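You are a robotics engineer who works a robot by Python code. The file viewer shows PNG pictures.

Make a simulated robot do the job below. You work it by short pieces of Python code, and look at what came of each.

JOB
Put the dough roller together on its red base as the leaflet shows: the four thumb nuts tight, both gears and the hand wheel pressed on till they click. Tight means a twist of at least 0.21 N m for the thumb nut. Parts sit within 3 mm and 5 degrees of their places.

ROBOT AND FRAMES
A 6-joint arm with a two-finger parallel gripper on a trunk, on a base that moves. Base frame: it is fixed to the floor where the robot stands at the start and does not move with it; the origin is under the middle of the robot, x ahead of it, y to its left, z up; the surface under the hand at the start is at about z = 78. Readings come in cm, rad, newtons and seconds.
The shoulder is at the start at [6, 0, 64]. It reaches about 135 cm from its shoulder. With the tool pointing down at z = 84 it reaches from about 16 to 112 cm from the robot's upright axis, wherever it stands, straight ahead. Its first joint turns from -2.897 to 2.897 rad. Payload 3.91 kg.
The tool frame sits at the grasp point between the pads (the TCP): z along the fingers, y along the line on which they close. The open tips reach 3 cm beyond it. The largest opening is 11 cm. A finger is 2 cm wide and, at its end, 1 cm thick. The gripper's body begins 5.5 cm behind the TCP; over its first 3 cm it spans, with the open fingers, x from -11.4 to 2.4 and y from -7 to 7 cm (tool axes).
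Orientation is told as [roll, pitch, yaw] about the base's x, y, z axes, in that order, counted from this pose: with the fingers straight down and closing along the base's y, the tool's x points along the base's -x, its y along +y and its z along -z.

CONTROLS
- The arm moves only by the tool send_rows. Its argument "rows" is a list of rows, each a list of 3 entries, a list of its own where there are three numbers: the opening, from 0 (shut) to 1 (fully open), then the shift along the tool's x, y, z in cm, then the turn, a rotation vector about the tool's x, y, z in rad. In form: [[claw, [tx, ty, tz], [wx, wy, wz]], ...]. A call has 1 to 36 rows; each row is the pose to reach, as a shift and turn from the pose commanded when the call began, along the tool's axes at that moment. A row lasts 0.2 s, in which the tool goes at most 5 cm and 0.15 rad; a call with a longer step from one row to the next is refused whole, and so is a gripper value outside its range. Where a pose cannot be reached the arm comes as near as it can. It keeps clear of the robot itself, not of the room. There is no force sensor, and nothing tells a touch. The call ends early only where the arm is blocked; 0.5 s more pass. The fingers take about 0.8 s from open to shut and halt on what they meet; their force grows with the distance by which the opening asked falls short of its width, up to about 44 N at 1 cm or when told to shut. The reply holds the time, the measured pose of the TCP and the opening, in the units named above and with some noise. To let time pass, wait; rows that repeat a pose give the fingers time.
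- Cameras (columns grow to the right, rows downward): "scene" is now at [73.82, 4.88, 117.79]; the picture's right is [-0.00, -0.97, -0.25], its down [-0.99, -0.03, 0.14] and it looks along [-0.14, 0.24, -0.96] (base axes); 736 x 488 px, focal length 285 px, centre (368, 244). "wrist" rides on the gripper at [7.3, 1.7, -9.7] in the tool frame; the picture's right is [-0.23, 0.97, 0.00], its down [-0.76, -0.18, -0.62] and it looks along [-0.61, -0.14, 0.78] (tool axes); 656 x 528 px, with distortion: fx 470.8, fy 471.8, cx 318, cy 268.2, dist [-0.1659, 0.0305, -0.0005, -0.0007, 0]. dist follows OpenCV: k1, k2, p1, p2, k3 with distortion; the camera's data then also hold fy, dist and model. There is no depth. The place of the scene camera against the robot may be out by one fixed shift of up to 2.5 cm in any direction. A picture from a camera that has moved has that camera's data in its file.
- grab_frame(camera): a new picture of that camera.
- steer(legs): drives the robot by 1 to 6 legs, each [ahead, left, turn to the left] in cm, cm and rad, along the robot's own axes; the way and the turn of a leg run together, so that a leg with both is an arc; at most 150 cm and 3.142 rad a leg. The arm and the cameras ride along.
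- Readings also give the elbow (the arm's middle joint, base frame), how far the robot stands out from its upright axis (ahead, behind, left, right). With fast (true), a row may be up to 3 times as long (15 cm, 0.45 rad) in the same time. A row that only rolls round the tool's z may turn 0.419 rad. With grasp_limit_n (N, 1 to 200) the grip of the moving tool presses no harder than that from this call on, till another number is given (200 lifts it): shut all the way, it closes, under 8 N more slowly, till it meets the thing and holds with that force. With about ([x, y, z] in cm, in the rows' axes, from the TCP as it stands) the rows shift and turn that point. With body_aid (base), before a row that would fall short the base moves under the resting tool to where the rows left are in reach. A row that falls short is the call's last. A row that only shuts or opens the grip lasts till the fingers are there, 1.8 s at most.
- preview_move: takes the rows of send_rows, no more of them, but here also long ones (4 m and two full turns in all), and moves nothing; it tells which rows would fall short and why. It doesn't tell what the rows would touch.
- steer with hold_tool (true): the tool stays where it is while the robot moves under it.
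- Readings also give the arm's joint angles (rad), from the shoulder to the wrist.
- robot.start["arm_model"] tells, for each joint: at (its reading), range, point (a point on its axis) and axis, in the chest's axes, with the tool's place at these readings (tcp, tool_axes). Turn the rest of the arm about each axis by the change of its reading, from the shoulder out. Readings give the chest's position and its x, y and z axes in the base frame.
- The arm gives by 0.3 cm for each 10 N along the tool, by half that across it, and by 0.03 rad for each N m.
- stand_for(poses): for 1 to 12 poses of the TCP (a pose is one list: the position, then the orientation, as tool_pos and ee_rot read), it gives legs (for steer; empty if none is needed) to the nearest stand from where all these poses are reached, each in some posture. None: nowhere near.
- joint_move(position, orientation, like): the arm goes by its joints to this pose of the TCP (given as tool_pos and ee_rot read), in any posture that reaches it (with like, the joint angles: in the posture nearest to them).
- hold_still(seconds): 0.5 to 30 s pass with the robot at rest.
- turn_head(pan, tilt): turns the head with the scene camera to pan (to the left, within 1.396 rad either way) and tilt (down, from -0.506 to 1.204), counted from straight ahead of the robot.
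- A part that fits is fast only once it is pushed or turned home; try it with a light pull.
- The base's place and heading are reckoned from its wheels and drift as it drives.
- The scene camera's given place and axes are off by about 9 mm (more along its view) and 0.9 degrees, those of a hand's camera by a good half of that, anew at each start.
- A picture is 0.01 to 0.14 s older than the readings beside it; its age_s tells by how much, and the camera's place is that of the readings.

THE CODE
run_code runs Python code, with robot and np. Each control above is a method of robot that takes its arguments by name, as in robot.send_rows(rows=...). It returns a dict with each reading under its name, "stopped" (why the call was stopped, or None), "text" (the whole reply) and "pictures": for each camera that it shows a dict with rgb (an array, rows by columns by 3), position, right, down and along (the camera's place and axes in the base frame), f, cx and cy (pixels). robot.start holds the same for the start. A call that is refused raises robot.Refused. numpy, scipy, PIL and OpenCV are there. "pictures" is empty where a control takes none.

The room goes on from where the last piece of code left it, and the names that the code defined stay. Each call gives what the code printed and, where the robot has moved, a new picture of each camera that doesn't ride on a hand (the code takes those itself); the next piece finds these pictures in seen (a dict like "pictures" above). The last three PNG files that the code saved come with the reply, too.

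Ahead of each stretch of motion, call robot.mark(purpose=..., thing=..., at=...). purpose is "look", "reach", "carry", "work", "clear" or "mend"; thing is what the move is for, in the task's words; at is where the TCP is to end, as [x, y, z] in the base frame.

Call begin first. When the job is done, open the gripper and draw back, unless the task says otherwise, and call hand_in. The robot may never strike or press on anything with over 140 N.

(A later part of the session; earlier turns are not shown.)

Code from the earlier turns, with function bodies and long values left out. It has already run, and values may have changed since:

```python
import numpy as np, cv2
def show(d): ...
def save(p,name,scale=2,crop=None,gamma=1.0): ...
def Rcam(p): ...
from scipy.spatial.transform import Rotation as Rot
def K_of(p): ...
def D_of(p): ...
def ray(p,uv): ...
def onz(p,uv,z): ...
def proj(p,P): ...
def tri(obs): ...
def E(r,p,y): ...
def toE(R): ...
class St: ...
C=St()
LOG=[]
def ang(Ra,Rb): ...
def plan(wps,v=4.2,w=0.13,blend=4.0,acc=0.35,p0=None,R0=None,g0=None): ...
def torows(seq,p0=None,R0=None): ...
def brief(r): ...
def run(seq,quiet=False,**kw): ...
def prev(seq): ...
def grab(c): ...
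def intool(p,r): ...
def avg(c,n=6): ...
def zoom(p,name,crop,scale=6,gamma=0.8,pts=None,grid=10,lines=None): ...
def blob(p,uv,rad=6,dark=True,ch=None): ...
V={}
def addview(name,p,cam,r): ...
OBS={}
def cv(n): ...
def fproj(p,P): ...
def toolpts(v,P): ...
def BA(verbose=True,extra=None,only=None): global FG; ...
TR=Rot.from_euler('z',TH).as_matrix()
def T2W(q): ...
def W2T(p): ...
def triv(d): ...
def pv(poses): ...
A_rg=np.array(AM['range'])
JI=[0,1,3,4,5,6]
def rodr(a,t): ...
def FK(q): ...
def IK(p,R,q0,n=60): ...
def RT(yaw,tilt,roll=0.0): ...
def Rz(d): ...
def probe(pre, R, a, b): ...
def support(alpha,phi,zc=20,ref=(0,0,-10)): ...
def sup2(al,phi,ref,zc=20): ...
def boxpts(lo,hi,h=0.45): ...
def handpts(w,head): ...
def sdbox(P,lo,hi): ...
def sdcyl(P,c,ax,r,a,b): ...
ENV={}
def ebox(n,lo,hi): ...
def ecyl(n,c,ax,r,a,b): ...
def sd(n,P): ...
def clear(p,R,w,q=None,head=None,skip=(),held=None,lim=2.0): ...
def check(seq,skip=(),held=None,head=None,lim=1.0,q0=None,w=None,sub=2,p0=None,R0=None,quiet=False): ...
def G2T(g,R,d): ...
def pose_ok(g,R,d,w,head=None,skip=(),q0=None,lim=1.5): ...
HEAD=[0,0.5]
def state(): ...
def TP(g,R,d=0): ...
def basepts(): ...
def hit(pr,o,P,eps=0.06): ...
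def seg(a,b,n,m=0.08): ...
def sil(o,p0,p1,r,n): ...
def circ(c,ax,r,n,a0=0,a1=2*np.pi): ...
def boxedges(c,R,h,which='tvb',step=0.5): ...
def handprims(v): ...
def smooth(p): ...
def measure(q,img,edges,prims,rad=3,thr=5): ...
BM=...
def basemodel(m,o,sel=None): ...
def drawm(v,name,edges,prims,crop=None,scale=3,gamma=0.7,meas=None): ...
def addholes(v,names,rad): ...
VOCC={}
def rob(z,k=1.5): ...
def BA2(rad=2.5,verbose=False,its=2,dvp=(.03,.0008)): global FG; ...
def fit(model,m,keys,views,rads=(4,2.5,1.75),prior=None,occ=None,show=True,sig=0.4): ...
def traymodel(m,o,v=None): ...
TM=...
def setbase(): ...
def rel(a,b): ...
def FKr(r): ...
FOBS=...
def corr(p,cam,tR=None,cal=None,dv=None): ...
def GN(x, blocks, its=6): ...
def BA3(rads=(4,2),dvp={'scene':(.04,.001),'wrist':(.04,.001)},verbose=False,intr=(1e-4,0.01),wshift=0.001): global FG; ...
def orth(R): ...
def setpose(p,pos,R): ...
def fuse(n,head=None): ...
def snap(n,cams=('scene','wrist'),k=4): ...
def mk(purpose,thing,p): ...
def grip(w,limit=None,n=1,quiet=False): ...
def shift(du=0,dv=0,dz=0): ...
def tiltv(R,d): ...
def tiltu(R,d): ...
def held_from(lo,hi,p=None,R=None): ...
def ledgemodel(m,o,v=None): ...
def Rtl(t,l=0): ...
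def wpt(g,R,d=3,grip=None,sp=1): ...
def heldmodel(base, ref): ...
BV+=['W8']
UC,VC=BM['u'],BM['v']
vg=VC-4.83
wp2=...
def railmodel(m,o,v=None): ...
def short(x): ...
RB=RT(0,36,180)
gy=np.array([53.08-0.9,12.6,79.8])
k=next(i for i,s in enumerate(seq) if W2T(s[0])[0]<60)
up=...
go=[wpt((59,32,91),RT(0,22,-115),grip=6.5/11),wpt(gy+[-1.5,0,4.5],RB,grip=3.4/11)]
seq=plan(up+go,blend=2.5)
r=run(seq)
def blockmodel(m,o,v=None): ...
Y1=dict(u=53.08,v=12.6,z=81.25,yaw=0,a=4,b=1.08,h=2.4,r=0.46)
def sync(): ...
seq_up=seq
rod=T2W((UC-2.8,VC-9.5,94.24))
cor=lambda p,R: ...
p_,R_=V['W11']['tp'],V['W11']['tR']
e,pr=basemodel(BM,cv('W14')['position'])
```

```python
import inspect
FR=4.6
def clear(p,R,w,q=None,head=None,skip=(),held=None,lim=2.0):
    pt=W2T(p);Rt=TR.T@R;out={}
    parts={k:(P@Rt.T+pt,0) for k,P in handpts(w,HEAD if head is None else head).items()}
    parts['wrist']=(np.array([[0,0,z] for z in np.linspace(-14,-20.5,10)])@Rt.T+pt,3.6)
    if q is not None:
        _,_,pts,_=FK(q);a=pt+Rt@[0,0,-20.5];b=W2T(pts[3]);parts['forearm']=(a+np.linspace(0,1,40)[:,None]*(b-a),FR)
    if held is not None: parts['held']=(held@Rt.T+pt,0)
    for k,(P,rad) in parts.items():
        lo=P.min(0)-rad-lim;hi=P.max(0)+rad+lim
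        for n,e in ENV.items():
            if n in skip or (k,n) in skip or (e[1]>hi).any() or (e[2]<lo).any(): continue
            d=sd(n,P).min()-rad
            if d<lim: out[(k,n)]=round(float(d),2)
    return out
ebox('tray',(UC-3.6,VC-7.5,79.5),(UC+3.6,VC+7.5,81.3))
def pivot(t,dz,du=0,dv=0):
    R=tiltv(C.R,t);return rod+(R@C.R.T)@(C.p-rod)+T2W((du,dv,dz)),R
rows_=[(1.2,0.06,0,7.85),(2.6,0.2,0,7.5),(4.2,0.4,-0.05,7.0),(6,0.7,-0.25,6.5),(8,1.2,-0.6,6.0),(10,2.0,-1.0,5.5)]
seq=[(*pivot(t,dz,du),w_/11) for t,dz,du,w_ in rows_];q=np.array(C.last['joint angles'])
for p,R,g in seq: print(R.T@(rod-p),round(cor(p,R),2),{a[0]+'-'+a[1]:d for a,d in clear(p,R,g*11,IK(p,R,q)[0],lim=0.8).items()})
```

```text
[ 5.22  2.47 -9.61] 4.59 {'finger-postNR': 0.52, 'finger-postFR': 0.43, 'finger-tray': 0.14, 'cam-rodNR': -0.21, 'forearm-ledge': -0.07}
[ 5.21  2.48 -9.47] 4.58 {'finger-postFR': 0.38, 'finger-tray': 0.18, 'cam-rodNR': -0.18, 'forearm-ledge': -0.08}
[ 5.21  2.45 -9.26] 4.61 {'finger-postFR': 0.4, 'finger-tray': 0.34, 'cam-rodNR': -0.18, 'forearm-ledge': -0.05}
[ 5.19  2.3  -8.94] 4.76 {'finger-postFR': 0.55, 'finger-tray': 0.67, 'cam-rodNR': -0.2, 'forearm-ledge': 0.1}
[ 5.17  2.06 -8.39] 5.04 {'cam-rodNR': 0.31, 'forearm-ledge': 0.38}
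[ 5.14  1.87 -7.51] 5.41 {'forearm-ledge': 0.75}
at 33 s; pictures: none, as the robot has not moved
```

```python
rows_=[(1.2,0.02,0,7.9),(2.6,0.13,-0.03,7.5),(4.2,0.33,-0.08,7.0),(6,0.65,-0.3,6.5),(8,1.2,-0.7,6.0),(10,2.0,-1.2,5.5),(11.5,2.9,-1.7,5.0)]
seq=[(*pivot(t,dz,du),w_/11) for t,dz,du,w_ in rows_]
mk('mend','tray',seq[-1][0])
r=run(seq);print(r['robot x, y, heading'],r['chest position'],r['chest axes']);snap(15)
e,pr=basemodel(BM,cv('W15')['position']);drawm('W15','b.png',e,pr,scale=2)
```

```text
t 34.6 pos [61.92, 46.39, 88.06] rot [-0.219, 0.035, 1.724] open 5.34 q [-0.738, 0.188, 0.0, 1.705, -0.168, 1.087, -0.925] stop None ["joints allow a turn about the tool's z of: [3.84, -2.094]"]
   meas-cmd [-0.01 -0.07 -0.  ] [0.001, 0.002, -0.002]
[0.03, -0.4, -0.005] [6.04, -0.04, 63.94] [[1.0, -0.0024, -0.0027], [0.0024, 1.0, -0.0018], [0.0027, 0.0018, 1.0]]
snap 15 TCP(table) [68.64 35.7  88.1 ] meas-cmd(table) [-0.01 -0.08  0.04] [0.0006, 0.0022, -0.0016]
at 35 s; pictures: scene, b.png
```

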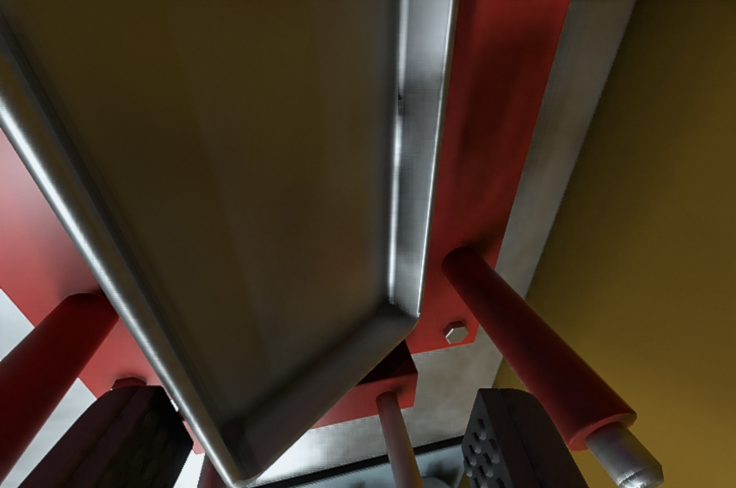

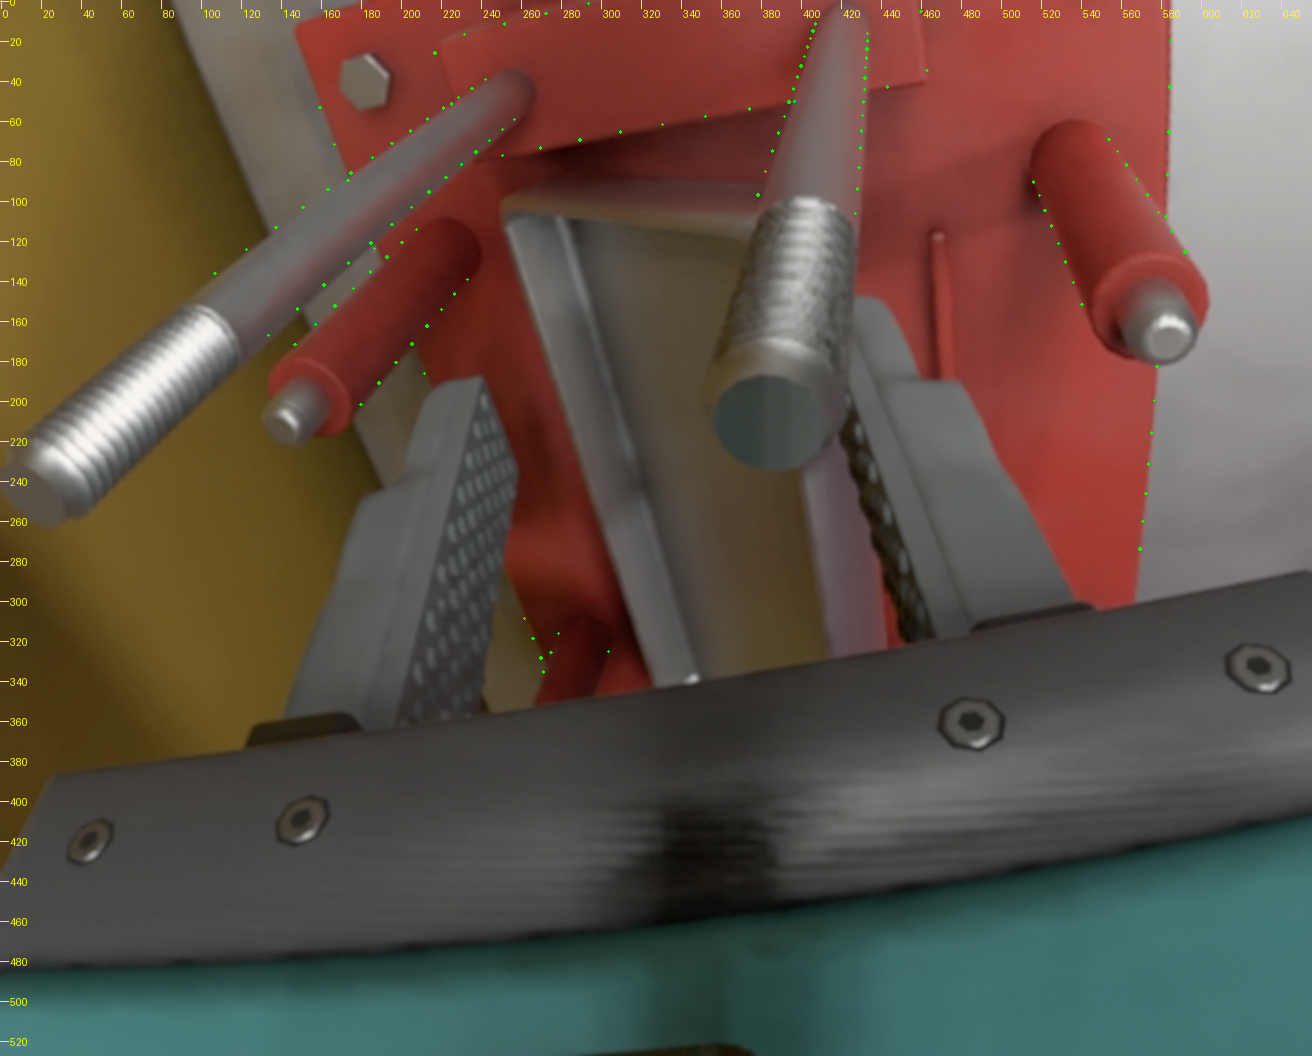

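```python
print('far rim corner',triv({'S15':(418,319),'W15':(251,104)}))
for v in('S15',):
  for uv in[(0,108),(120,300),(225,478)]:
    q=cv(v);tR=V[v]['tR'];o=tR.T@(q['position']-V[v]['tp']);d=tR.T@ray(q,uv);P=o+d*(5.34/2-0.1-o[1])/d[1];print(uv,P,W2T(V[v]['tp']+tR@P))
for uv in[(455,0),(420,300)]: print([W2T(onz(cv('S15'),uv,z)) for z in(80.5,81.0)])
print('near pad tip',W2T(toolpts('S15',[0,2.67,3])),'far',W2T(toolpts('S15',[0,-2.67,3])))
print(toE(TR.T@C.R))
save(V['S15']['p'],'a.png',2,gamma=0.6)
```

```text
far rim corner (array([72.88, 33.32, 81.2 ]), [[-0.7, -0.1], [-0.6, 0.2]])
(0, 108) [-5.34  2.57  2.69] [66.76 40.94 84.73]
(120, 300) [-2.94  2.57  2.82] [66.77 38.54 84.69]
(225, 478) [2.68 2.57 3.  ] [66.75 32.92 84.71]
[array([73.19, 42.61, 80.5 ]), array([72.95, 42.52, 81.  ])]
[array([73.23, 33.57, 80.5 ]), array([72.99, 34.06, 81.  ])]
near pad tip [66.68 35.6  84.6 ] far [71.9  35.59 85.75]
[-0.22  0.04  1.56]
at 35 s; pictures: a.png
```

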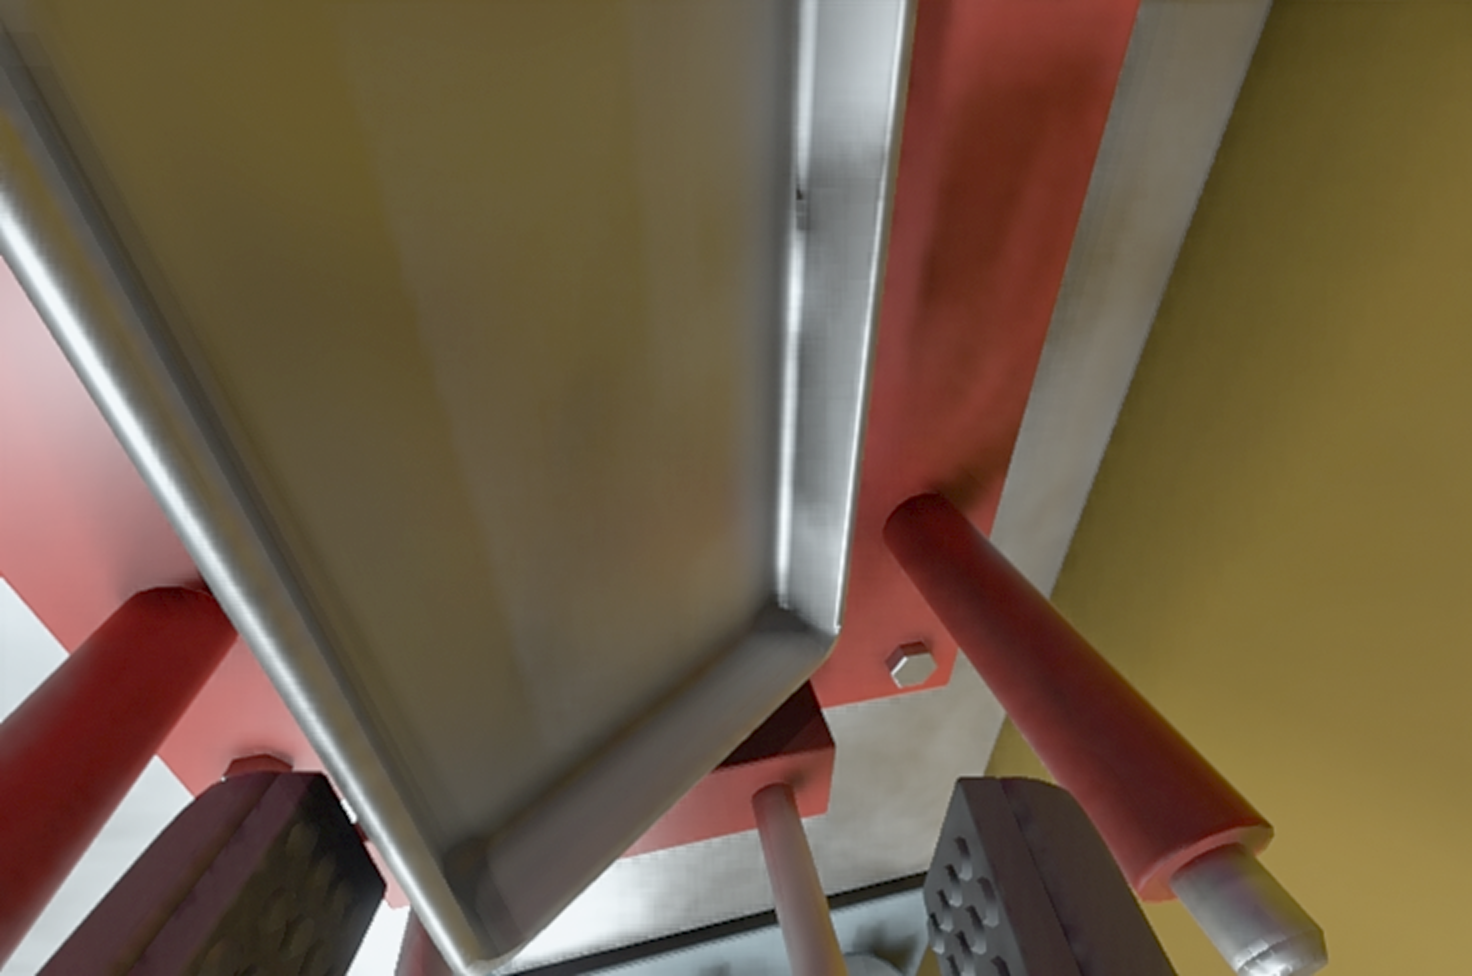

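```python
tip=np.array([0,2.67,3.0]);t0=W2T(C.p+C.R@tip);pv_=np.array([72.2,79.55]);rad=np.hypot(t0[0]-pv_[0],t0[2]-pv_[1]);a0=np.arctan2(t0[2]-pv_[1],pv_[0]-t0[0]);print(t0,rad,np.degrees(a0))
seq=[]
for s in (0.1,0.27,0.47,0.67,0.86,1.0):
    a=a0+(np.radians(21)-a0)*s;R=tiltv(C.R,-5*s);t=T2W((pv_[0]-rad*np.cos(a),t0[1],pv_[1]+rad*np.sin(a)));seq.append((t-R@tip,R,5.0/11))
for p,R,g in seq: print(R.T@(rod-p),round(cor(p,R),2),{a[0]+'-'+a[1]:d for a,d in clear(p,R,5.34,IK(p,R,q)[0],lim=0.8).items()})
p,R,_=seq[-1];print(clear(p,R,6.0,None,lim=0.8))
mk('mend','tray',p)
r=run(seq);snap(16,k=2);save(V['W16']['p'],'b.png',2)
```

```text
[66.7  35.67 84.55] 7.433922380264855 42.30175035700553
Traceback (most recent call last):
  File "code54", line 6, in <module>
    for p,R,g in seq: print(R.T@(rod-p),round(cor(p,R),2),{a[0]+'-'+a[1]:d for a,d in clear(p,R,5.34,IK(p,R,q)[0],lim=0.8).items()})
                                                                                                     ~~^^^^^^^
  File "code20", line 15, in IK
    q=np.array(q0,float)
TypeError: float() argument must be a string or a real number, not 'dict'
at 35 s; pictures: none, as the robot has not moved
```

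```python
def qnow(): return np.array(C.last['joint angles'],float)
ok=True
for p,R,g in seq:
    c_={a[0]+'-'+a[1]:d for a,d in clear(p,R,5.34,IK(p,R,qnow())[0],lim=0.8).items()};print(R.T@(rod-p),round(cor(p,R),2),c_);ok&=all(d>0.1 for d in c_.values())
p,R,_=seq[-1];print(clear(p,R,6.0,None,lim=0.8))
if ok:
    mk('mend','tray',p)
    r=run(seq);snap(16,k=2);save(V['W16']['p'],'b.png',2)
```

```text
[ 5.11  1.3  -6.64] 6.16 {}
[ 5.12  1.09 -6.97] 6.17 {}
[ 5.14  0.88 -7.38] 6.19 {}
[ 5.15  0.71 -7.84] 6.21 {}
[ 5.17  0.6  -8.3 ] 6.24 {'finger-postNR': 0.7, 'cam-rodNR': 0.4}
[ 5.18  0.54 -8.66] 6.28 {'finger-postNR': 0.57, 'cam-rodNR': 0.05}
{('finger', 'postNR'): 0.26, ('finger', 'pinNR'): 0.53, ('cam', 'rodNR'): 0.05}
at 35 s; pictures: none, as the robot has not moved
```

```python
_hp=handpts;_c2={}
def handpts(w,head):
    key=(round(w,1),tuple(np.round(head,2)))
    if key not in _c2:
        d=dict(_hp(w,head));cam=boxpts((6.4,0,-13),(9.6,3.5,-9.3),.3);cam=cam[(0.87*cam[:,0]+0.5*cam[:,2]<2.7)&(0.87*cam[:,0]-0.5*cam[:,2]<14.1)]
        br=boxpts((2.4,-0.8,-3.5),(7,2.3,0),.4);br[:,2]+=-8.4-(br[:,0]-2.4)*0.39;d['cam']=np.r_[cam,br]
        f=np.r_[boxpts((-1,0,0.3),(1,1.0,3.05),.3),boxpts((-1,0,-5.5),(1,1.5,0.3),.35)]+[0,w/2,0];d['finger']=np.r_[f,f*[1,-1,1]];_c2[key]=d
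    return _c2[key]
print(clear(seq[-1][0],seq[-1][1],5.34,None,lim=0.9))
mk('mend','tray',seq[-1][0])
r=run(seq);snap(16,k=2);save(V['W16']['p'],'b.png',2)
```

```text
{('finger', 'postNR'): 0.55, ('finger', 'pinNR'): 0.8, ('finger', 'tray'): 0.79, ('cam', 'rodNR'): 0.55}
t 36.3 pos [60.73, 46.16, 85.56] rot [-0.133, 0.038, 1.733] open 5.06 q [-0.733, 0.206, 0.0, 1.724, -0.117, 1.117, -0.958] stop None ["joints allow a turn about the tool's z of: [3.84, -1.92]"]
   meas-cmd [-0.07 -0.11  0.02] [-0.001, 0.0, 0.004]
snap 16 TCP(table) [67.48 35.7  85.56] meas-cmd(table) [-0.03 -0.08  0.02] [-0.0008, -0.0009, 0.0043]
at 36 s; pictures: scene, b.png
```

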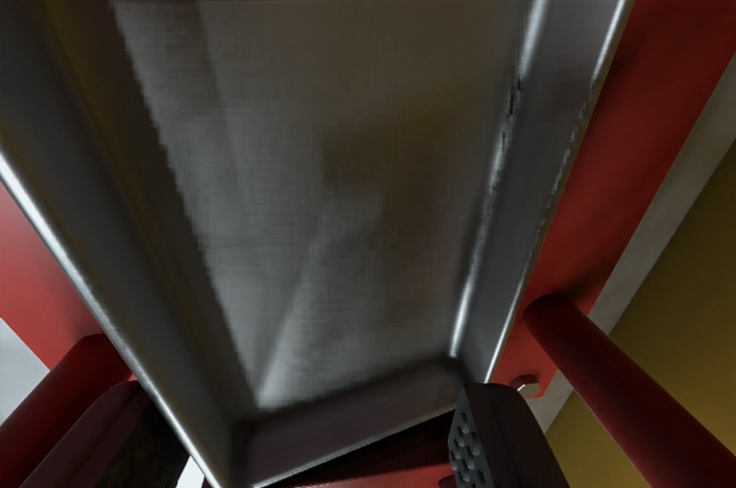

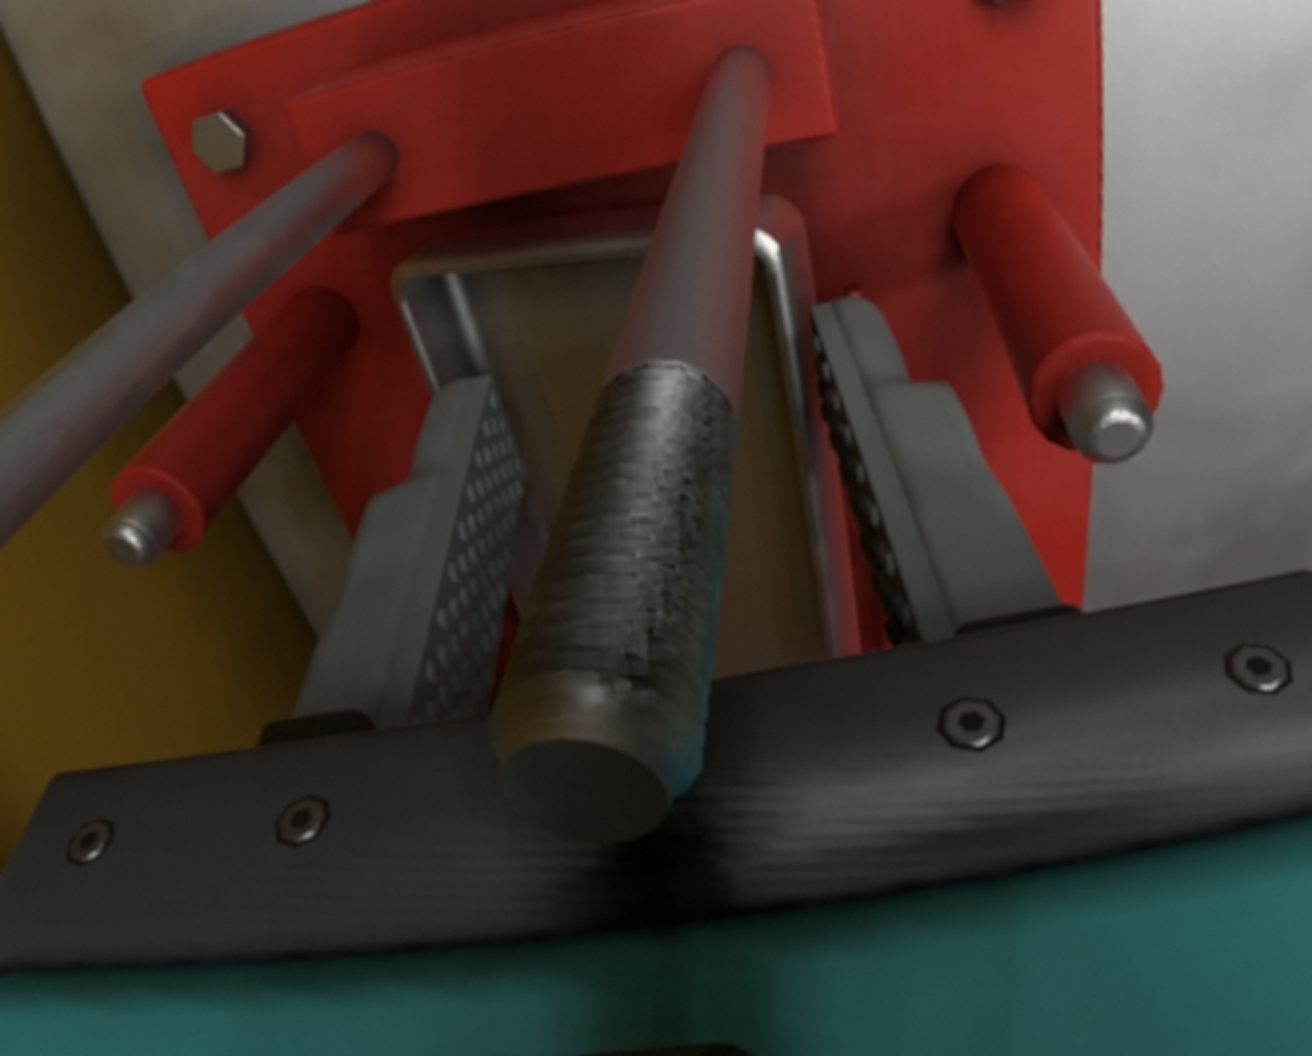

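```python
r=grip(5.9);snap(17,k=2)
TM.update(u=UC+0.1,v=VC,z=81.18,z0=81.18,yaw=0)
for v,n in(('S17','a.png'),('W17','b.png')): drawm(v,n,*traymodel(TM,cv(v)['position']),scale=2)
```

```text
t 36.8 pos [60.76, 46.14, 85.48] rot [-0.133, 0.038, 1.726] open 5.85 q [-0.733, 0.206, 0.0, 1.724, -0.117, 1.119, -0.949] stop None ["joints allow a turn about the tool's z of: [3.84, -1.92]"]
   meas-cmd [-0.04 -0.13 -0.06] [-0.001, 0.0, -0.003]
snap 17 TCP(table) [67.51 35.67 85.49] meas-cmd(table) [ 0.   -0.11 -0.05] [-0.0019, 0.0003, -0.0036]
at 37 s; pictures: scene, a.png, b.png
```

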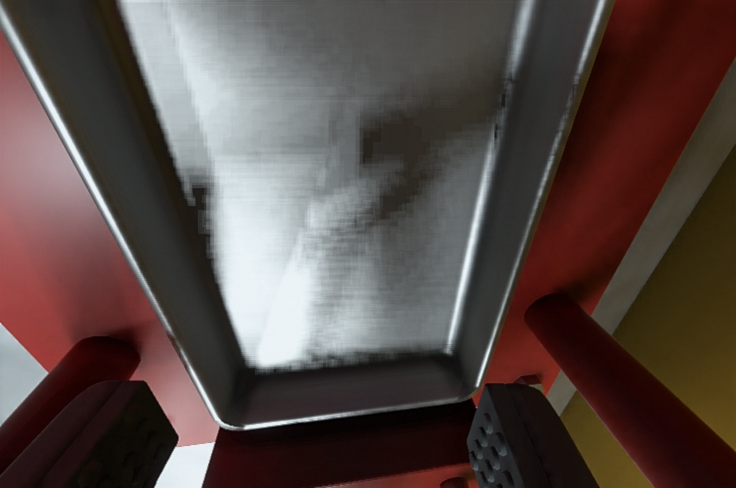

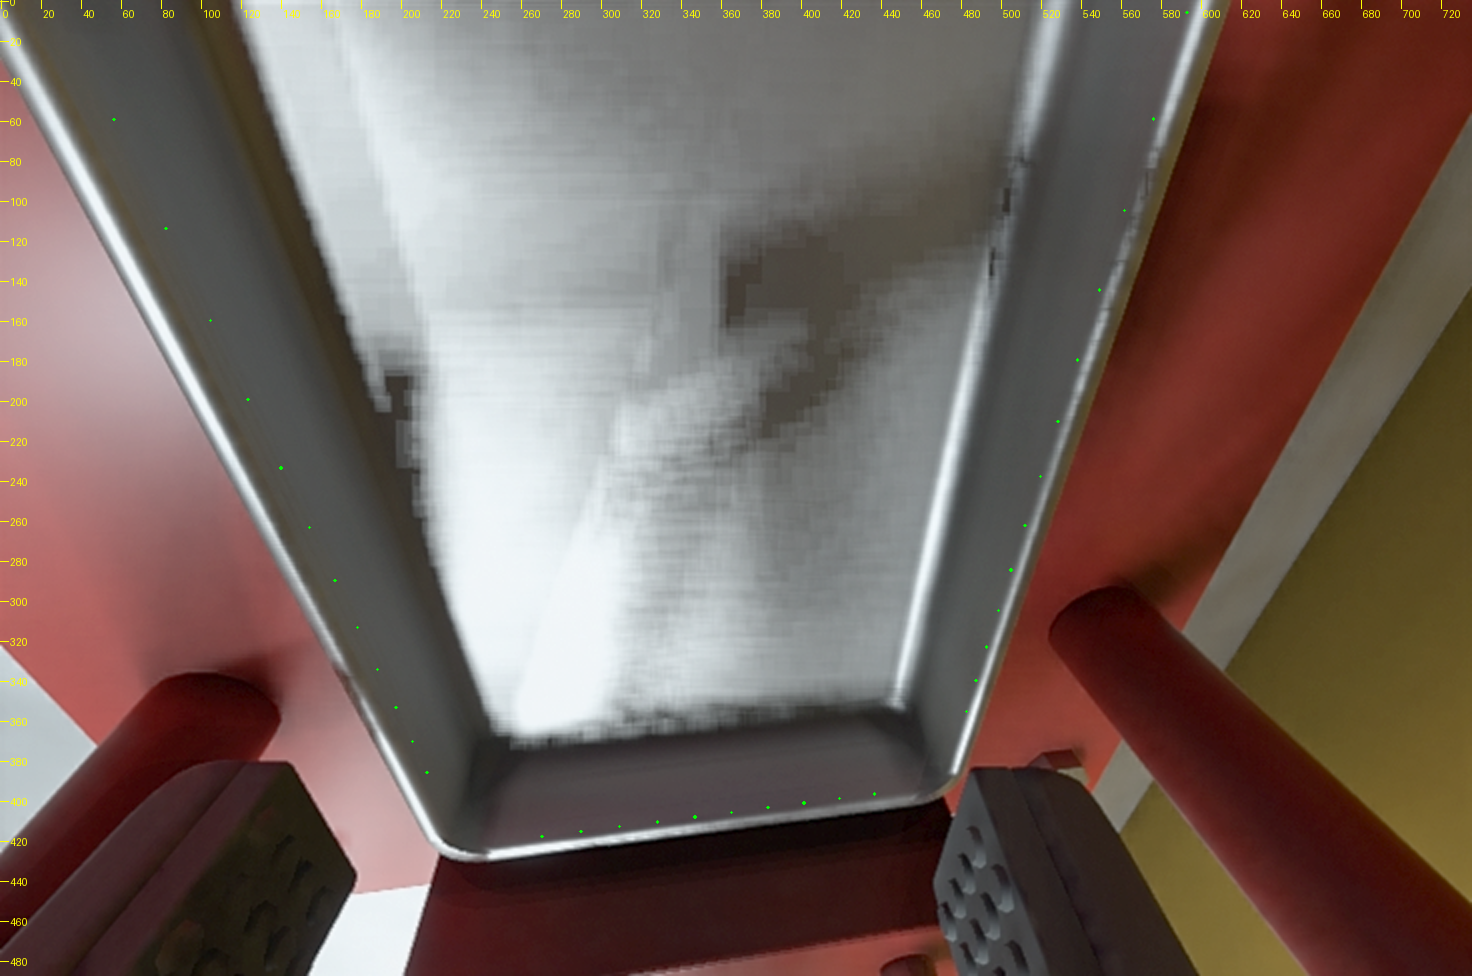

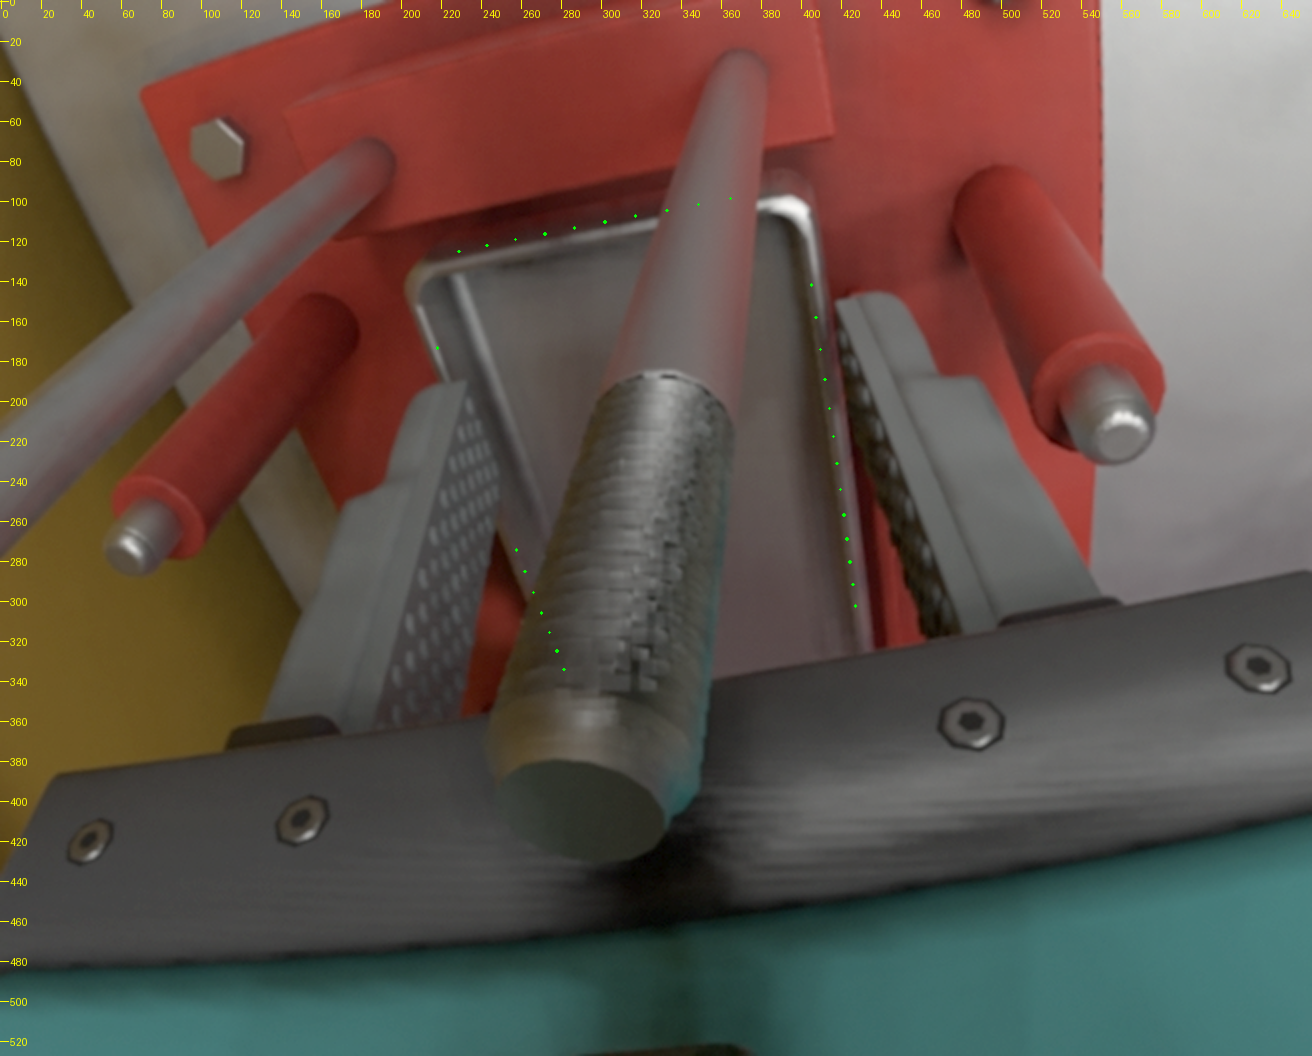

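```python
def line2(v1,a1,b1,v2,a2,b2):
    q1,q2=cv(v1),cv(v2);n=np.cross(ray(q2,a2),ray(q2,b2));out=[]
    for uv in(a1,b1):
        d=ray(q1,uv);out.append(W2T(q1['position']+d*((q2['position']-q1['position'])@n)/(d@n)))
    return out
print('near rim',line2('S17',(20,47),(205,402),'W17',(406,125),(431,320)))
print('far rim',line2('S17',(597,20),(480,380),'W17',(211,155),(261,300)))
print('end rim',line2('S17',(260,425),(440,402),'W17',(235,131),(325,112)))
print('same at pickup: near',line2('S8',(75,45),(205,365),'W8',(415,110),(438,300)),'far',line2('S8',(537,20),(455,380),'W8',(214,135),(283,320)))
B17=fit(lambda m,o,v:basemodel(m,o),BM,['u','v','yaw'],['W17','S17'],occ=[('b',T2W((UC,VC,80.4)),TR,(3.8,7.7,1.1))])
B15=fit(lambda m,o,v:basemodel(m,o),BM,['u','v','yaw'],['W15'],occ=[('b',T2W((UC+1,VC,82)),TR,(3.8,7.7,3))])
B13=fit(lambda m,o,v:basemodel(m,o),BM,['u','v','yaw'],['W13','W12'],occ=[('b',T2W((UC,VC,80.4)),TR,(3.8,7.7,1.1))])
print(C.last['robot x, y, heading'],C.last['chest position'],C.last['chest axes'])
```

```text
near rim [array([65.19, 41.43, 81.49]), array([65.15, 34.58, 81.48])]
far rim [array([72.79, 41.86, 80.51]), array([71.93, 34.27, 81.58])]
end rim [array([66.1 , 33.13, 81.39]), array([71.05, 33.18, 81.43])]
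same at pickup: near [array([49.71, 37.86, 79.67]), array([49.84, 30.71, 79.81])] far [array([57.16, 38.4 , 78.55]), array([56.8 , 29.85, 79.57])]
{'u': (68.522, 0.008), 'v': (40.431, 0.004), 'yaw': (0.067, 0.046)} [('W17', 97, 0.26), ('S17', 27, 0.99)]
{'u': (68.554, 0.008), 'v': (40.451, 0.005), 'yaw': (0.059, 0.046)} [('W15', 100, 0.27)]
{'u': (68.552, 0.006), 'v': (40.428, 0.003), 'yaw': (0.148, 0.044)} [('W13', 87, 0.44), ('W12', 90, 0.31)]
[0.01, -0.4, -0.005] [6.05, -0.02, 63.94] [[1.0, -0.0021, -0.0032], [0.0021, 1.0, -0.002], [0.0032, 0.002, 1.0]]
at 37 s; pictures: none, as the robot has not moved
```

```python
def check(seq,skip=(),held=None,head=None,lim=1.0,q0=None,w=None,sub=2,p0=None,R0=None,quiet=False):
    q=np.array(C.last['joint angles'] if q0 is None else q0,float);worst={};pp,RR=(C.p,C.R) if p0 is None else (p0,R0);qs=[]
    for i,(p,R,g) in enumerate(seq):
        for t in np.arange(1,sub+1)/sub:
            p1=pp+(p-pp)*t;R1=RR@Rot.from_rotvec(t*Rot.from_matrix(RR.T@R).as_rotvec()).as_matrix()
            q,e=IK(p1,R1,q);qs.append(q)
            for k,d in clear(p1,R1,g*11 if w is None else w,q,head,skip,held,lim).items():
                if k not in worst or d<worst[k][0]: worst[k]=(d,i)
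        pp,RR=p,R
    qs=np.array(qs);m=np.minimum(qs-A_rg[:,0],A_rg[:,1]-qs)[:,JI].min(0);C.qe=qs[-1];C.worst=worst
    if not quiet: print(len(seq),'rows; q end',qs[-1],'margins',m,'min|q5| %.2f'%np.abs(qs[:,5]).min(),'max dq',(np.abs(np.diff(qs,axis=0)).max()*sub).round(2) if len(qs)>1 else 0,'\n  near:',['%s-%s %.2f@%d'%(k[0],k[1],d,i) for k,(d,i) in sorted(worst.items(),key=lambda a:a[1])])
    return min([d for d,i in worst.values()]+[9]) if m.min()>0.05 else -9
def run(seq,quiet=False,**kw):
    for k in range(0,len(seq),36):
        s=seq[k:k+36]
        r=robot.send_rows(rows=torows(s),**kw)
        C.p,C.R,C.g=np.array(s[-1][0],float),s[-1][1],s[-1][2];C.last=r;LOG.append({a:b for a,b in r.items() if a!='pictures'})
        if r['stopped'] or 'short' in r['text']:
            print('!!!',r['text']);sync();raise RuntimeError('stopped')
        if not quiet:
            print('t',r['clock'],'TCP',W2T(r['tool_pos']),'open',r['opening'],'err',W2T(np.array(r['tool_pos'])-C.p),np.round(TR.T@Rot.from_matrix(E(*r['ee_rot'])@C.R.T).as_rotvec(),3).tolist(),'q',r['joint angles'],r['robot x, y, heading'])
    return r
def go(seq,margin=0.3,kw={},**ck):
    m=check(seq,**ck)
    if m<margin: raise RuntimeError('clearance %.2f'%m)
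    return run(seq,**kw)
up=[wpt((68.3,35.7,85),Rtl(10,2),sp=.5),wpt((68,35.9,89.8),Rtl(17))]
g2=[wpt((59,32,91),RT(0,22,-115),grip=5.0/11),wpt(gy+[-1.5,0,4.5],RB,grip=3.4/11)]
mk('reach','brass block',TP(gy,RB,3))
r=go(plan(up+g2,blend=2.5),0.25,lim=1.5);snap(18)
for v,n in(('S18','a.png'),('W18','b.png')): drawm(v,n,*blockmodel(Y1,0),scale=2)
```

```text
17 rows; q end [-0.58 -0.39  0.    2.36 -0.42  0.62 -2.46] margins [2.06 1.08 0.2  2.42 0.89 0.54] min|q5| 0.62 max dq 0.15 
  near: ['finger-postNR 0.38@0', 'finger-pinNR 0.66@0', 'cam-rodNR 1.03@0', 'finger-tray 1.29@0', 'forearm-ledge 1.43@0']
t 41.7 TCP [48.99 12.6  86.61] open 3.45 err [ 0.07 -0.   -0.12] [-0.0, 0.004, 0.002] q [-0.579, -0.391, 0.0, 2.365, -0.414, 0.623, -2.459] [0.0, -0.4, -0.005]
snap 18 TCP(table) [48.97 12.61 86.63] meas-cmd(table) [ 0.06  0.01 -0.1 ] [0.0003, 0.0032, 0.0032]
at 42 s; pictures: scene, a.png, b.png
```

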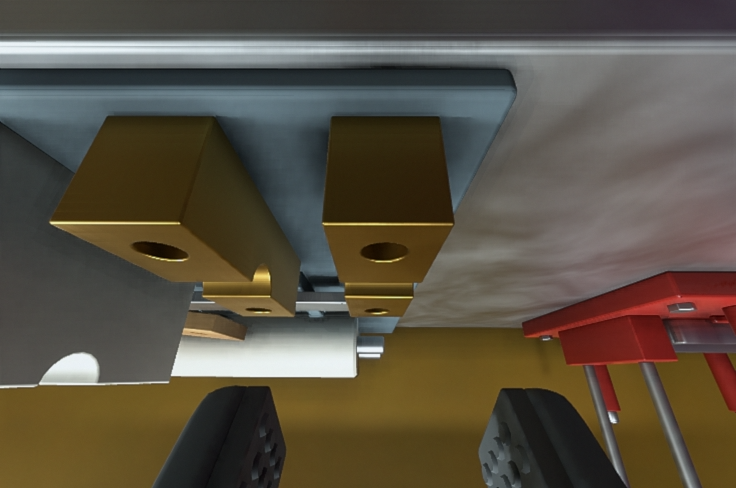

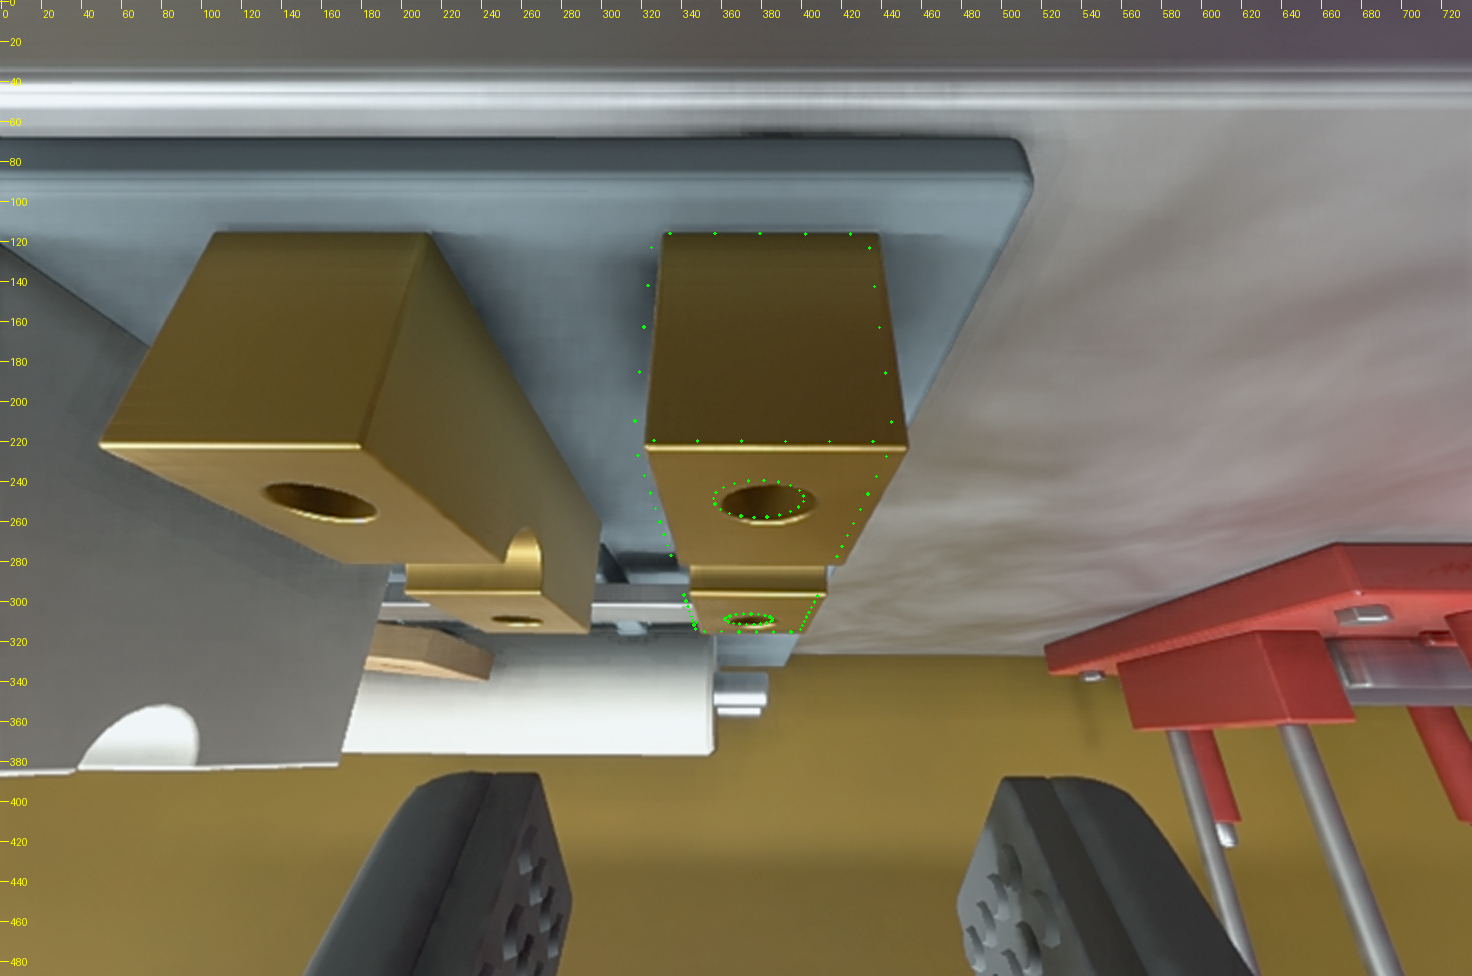

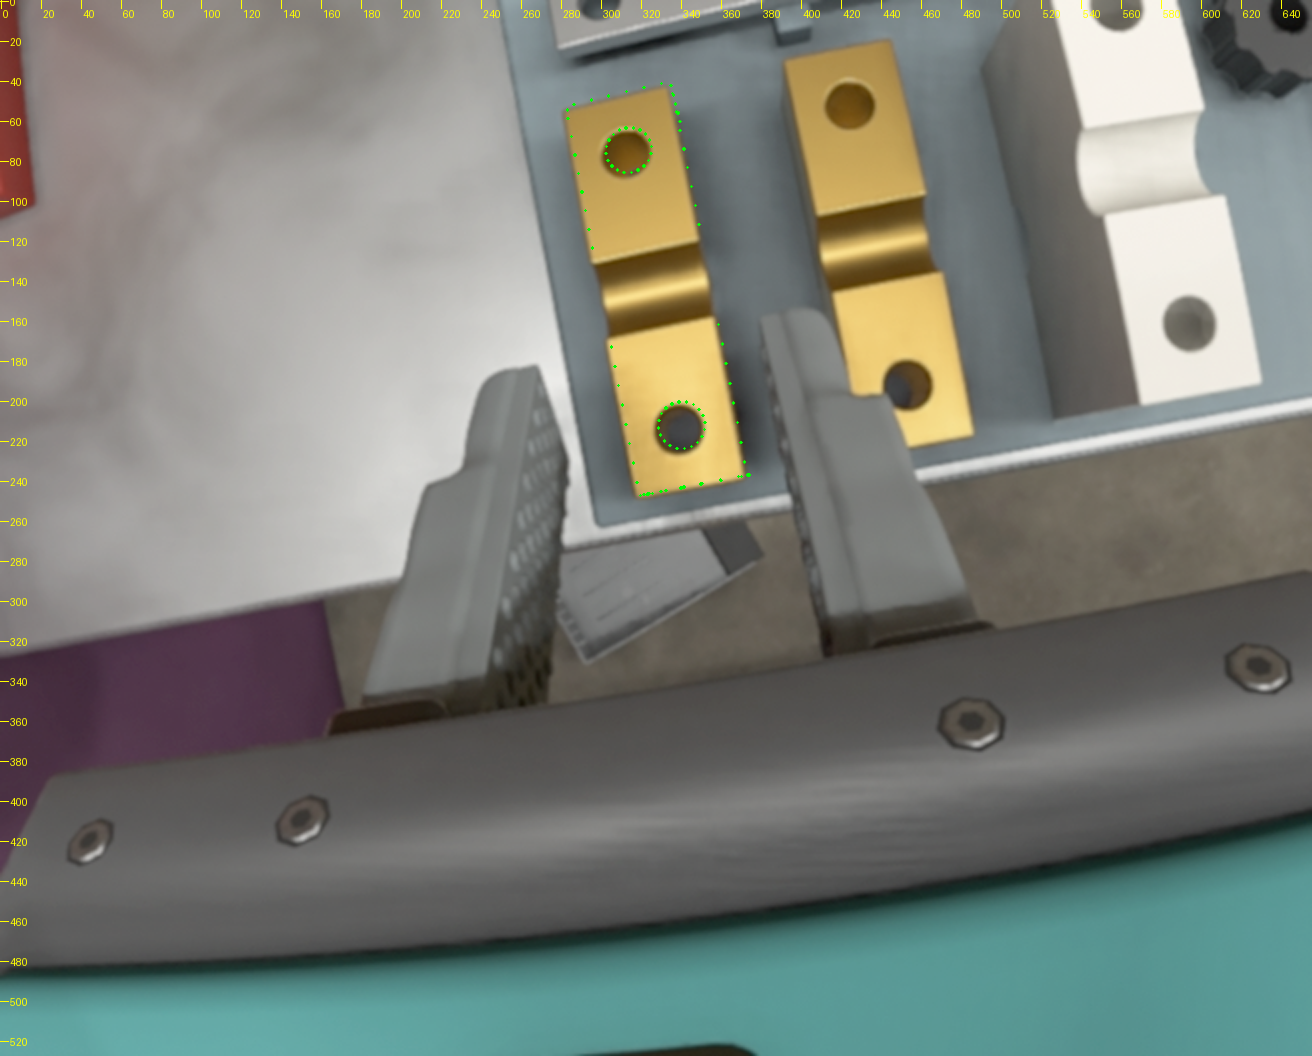

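```python
FOBS+=[('S18',(-1,1,3.45),(268,386)),('S18',(1,1,3.45),(286,448)),('S18',(-1,-1,3.45),(500.5,387.7)),('S18',(1,-1,3.45),(477,450)),('W18',(1,-1,3.45),(268.5,182)),('W18',(1,1,3.45),(380,158.5))]
for k,uv in dict(y1F=(313,75.5),y1N=(339.5,213),y2F=(424.5,52),y2N=(453.5,191.5),wh1N=(594,161)).items():
    b=blob(V['W18']['p'],uv,18);print(k,b);OBS[('W18',k)]=(b,0.6)
for k,uv in dict(y1F=(376,310.2),y1N=(383,250.3),y2F=(258,310),y2N=(160,249.3)).items(): OBS[('S18',k)]=(np.array(uv,float),1.2)
BV+=['S18'];VOCC['S18']=[('b',T2W((UC,VC,80.4)),TR,(3.8,7.7,1.1))]
BA3(dvp={'scene':(.035,.001),'wrist':(.035,.001)},intr=(0.002,0.6))
Y1=fit(blockmodel,Y1,['u','v','z','yaw','a','b','h','r'],['S18','W18'],rads=(5,3,2))
Y2=fit(blockmodel,dict(Y1,v=8.1),['u','v','z','yaw','a','b','h','r'],['S18','W18'],rads=(5,3,2))
drawm('S18','a.png',*blockmodel(Y1,0),crop=(300,100,480,330),scale=5)
drawm('W18','b.png',*blockmodel(Y1,0),crop=(260,30,400,260),scale=5)
```

```text
y1F [312.52  76.65]
y1N [338.78 214.41]
y2F [424.58  52.49]
y2N [451.18 194.06]
wh1N [594.35 161.5 ]
cost 247.1
S0 p n32 med 0.06 dv [0. 0. 0.] [ 0.1  0.1 -0. ]
S1 p n50 med 0.08 dv [0.   0.01 0.  ] [ 0.3 -0.  -0.3]
S18 p n8 med 0.21 e n66 med 0.55 dv [ 0.03 -0.01 -0.  ] [ 0.5 -0.1 -0.6]
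S2 p n54 med 0.08 e n257 med 0.56 dv [-0.05 -0.01 -0.  ] [ 0.3 -0.9 -0.5]
S4 p n42 med 0.10 e n244 med 0.48 dv [-0.    0.02 -0.01] [-0.6  0.2  0.2]
S5 p n28 med 0.19 e n135 med 1.03 dv [0. 0. 0.] [-0.9 -0.1  0.3]
S6 p n4 med 0.25 e n14 med 0.68 dv [-0.02 -0.   -0.04] [0.2 0.7 0.1]
W0 p n16 med 0.12 dv [0.01 0.01 0.  ] [ 0.4 -0.4  0.3]
W11 p n8 med 0.15 e n95 med 0.42 dv [ 0.   -0.    0.05] [ 0.1 -0.  -0.5]
W18 p n10 med 0.24 dv [ 0.03 -0.02  0.  ] [-0.3 -0.4  0.1]
W5 p n12 med 0.47 e n201 med 0.48 dv [0.01 0.02 0.01] [ 0.2 -0.3  0.1]
W6 p n4 med 0.12 e n19 med 0.64 dv [-0.03 -0.   -0.02] [-0.1  0.4  0.1]
W8 p n4 med 0.18 e n3 med 3.29 dv [ 0.01 -0.02  0.01] [-0.1 -0.2 -0.2]
finger [0.97 2.96 0.09] [1.1, 0.2, -0.0, 0.1, -0.3, 0.5, 0.2, -1.1, -0.5, -0.6, -0.4, 0.1, 1.0, 0.3, 0.9, 0.6, -0.5, -0.3, 0.3, 0.3, 0.7, -0.4, 0.1, 0.2, -0.1, -0.5, 0.6, -0.3, 0.3, -0.3, 0.5, 0.1, -0.8, 0.3, -0.8, 0.6, -0.2, 0.0, -0.0, 0.1, 0.5, -0.3, 0.6, 0.6, -0.3, -0.6, -0.4, 0.4, 0.4, -0.6, 0.4, 0.4, -0.2, -0.2, -0.7, -0.5]
scene [-0.1743, -0.325, -1.2594, -0.0087, -0.0069, -0.0039, 1.3299, 0.2137, -1.1058, 0.0012, -0.237, -0.4181] 
  sd [0.0154, 0.0274, 0.0396, 0.0011, 0.0008, 0.0008, 0.0209, 0.0155, 0.0327, 0.001, 0.2695, 0.3326]
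wrist [-0.4148, 0.3093, -0.8732, -0.0041, -0.0006, 0.004, 0.0, -0.0, 0.0, 0.0003, -0.0847, -0.0623] 
  sd [0.0175, 0.033, 0.0498, 0.0015, 0.0014, 0.0009, 0.001, 0.001, 0.001, 0.0014, 0.5697, 0.5753]
{'u': (68.579, 0.027), 'v': (40.42, 0.028), 'yaw': (0.009, 0.06), 'pa': (8.476, 0.021), 'pb': (11.487, 0.024), 'pz': (79.476, 0.057), 'ra': (2.797, 0.007), 'rb': (9.495, 0.014), 'rr': (0.398, 0.002), 'qa': (6.591, 0.012), 'qb': (5.999, 0.012), 'qr': (0.779, 0.004), 'da': (3.999, 0.016), 'db': (1.075, 0.007), 'dz': (82.427, 0.049)}
{'u': (53.064, 0.007), 'v': (12.653, 0.004), 'z': (81.267, 0.005), 'yaw': (-0.153, 0.066), 'a': (3.96, 0.007), 'b': (1.083, 0.004), 'h': (2.451, 0.013), 'r': (0.474, 0.005)} [('S18', 96, 0.31), ('W18', 105, 0.42)]
{'u': (53.068, 0.006), 'v': (8.144, 0.005), 'z': (81.263, 0.004), 'yaw': (0.115, 0.085), 'a': (3.958, 0.007), 'b': (1.073, 0.005), 'h': (2.448, 0.013), 'r': (0.483, 0.005)} [('S18', 96, 0.44), ('W18', 78, 0.16)]
at 42 s; pictures: a.png, b.png
```

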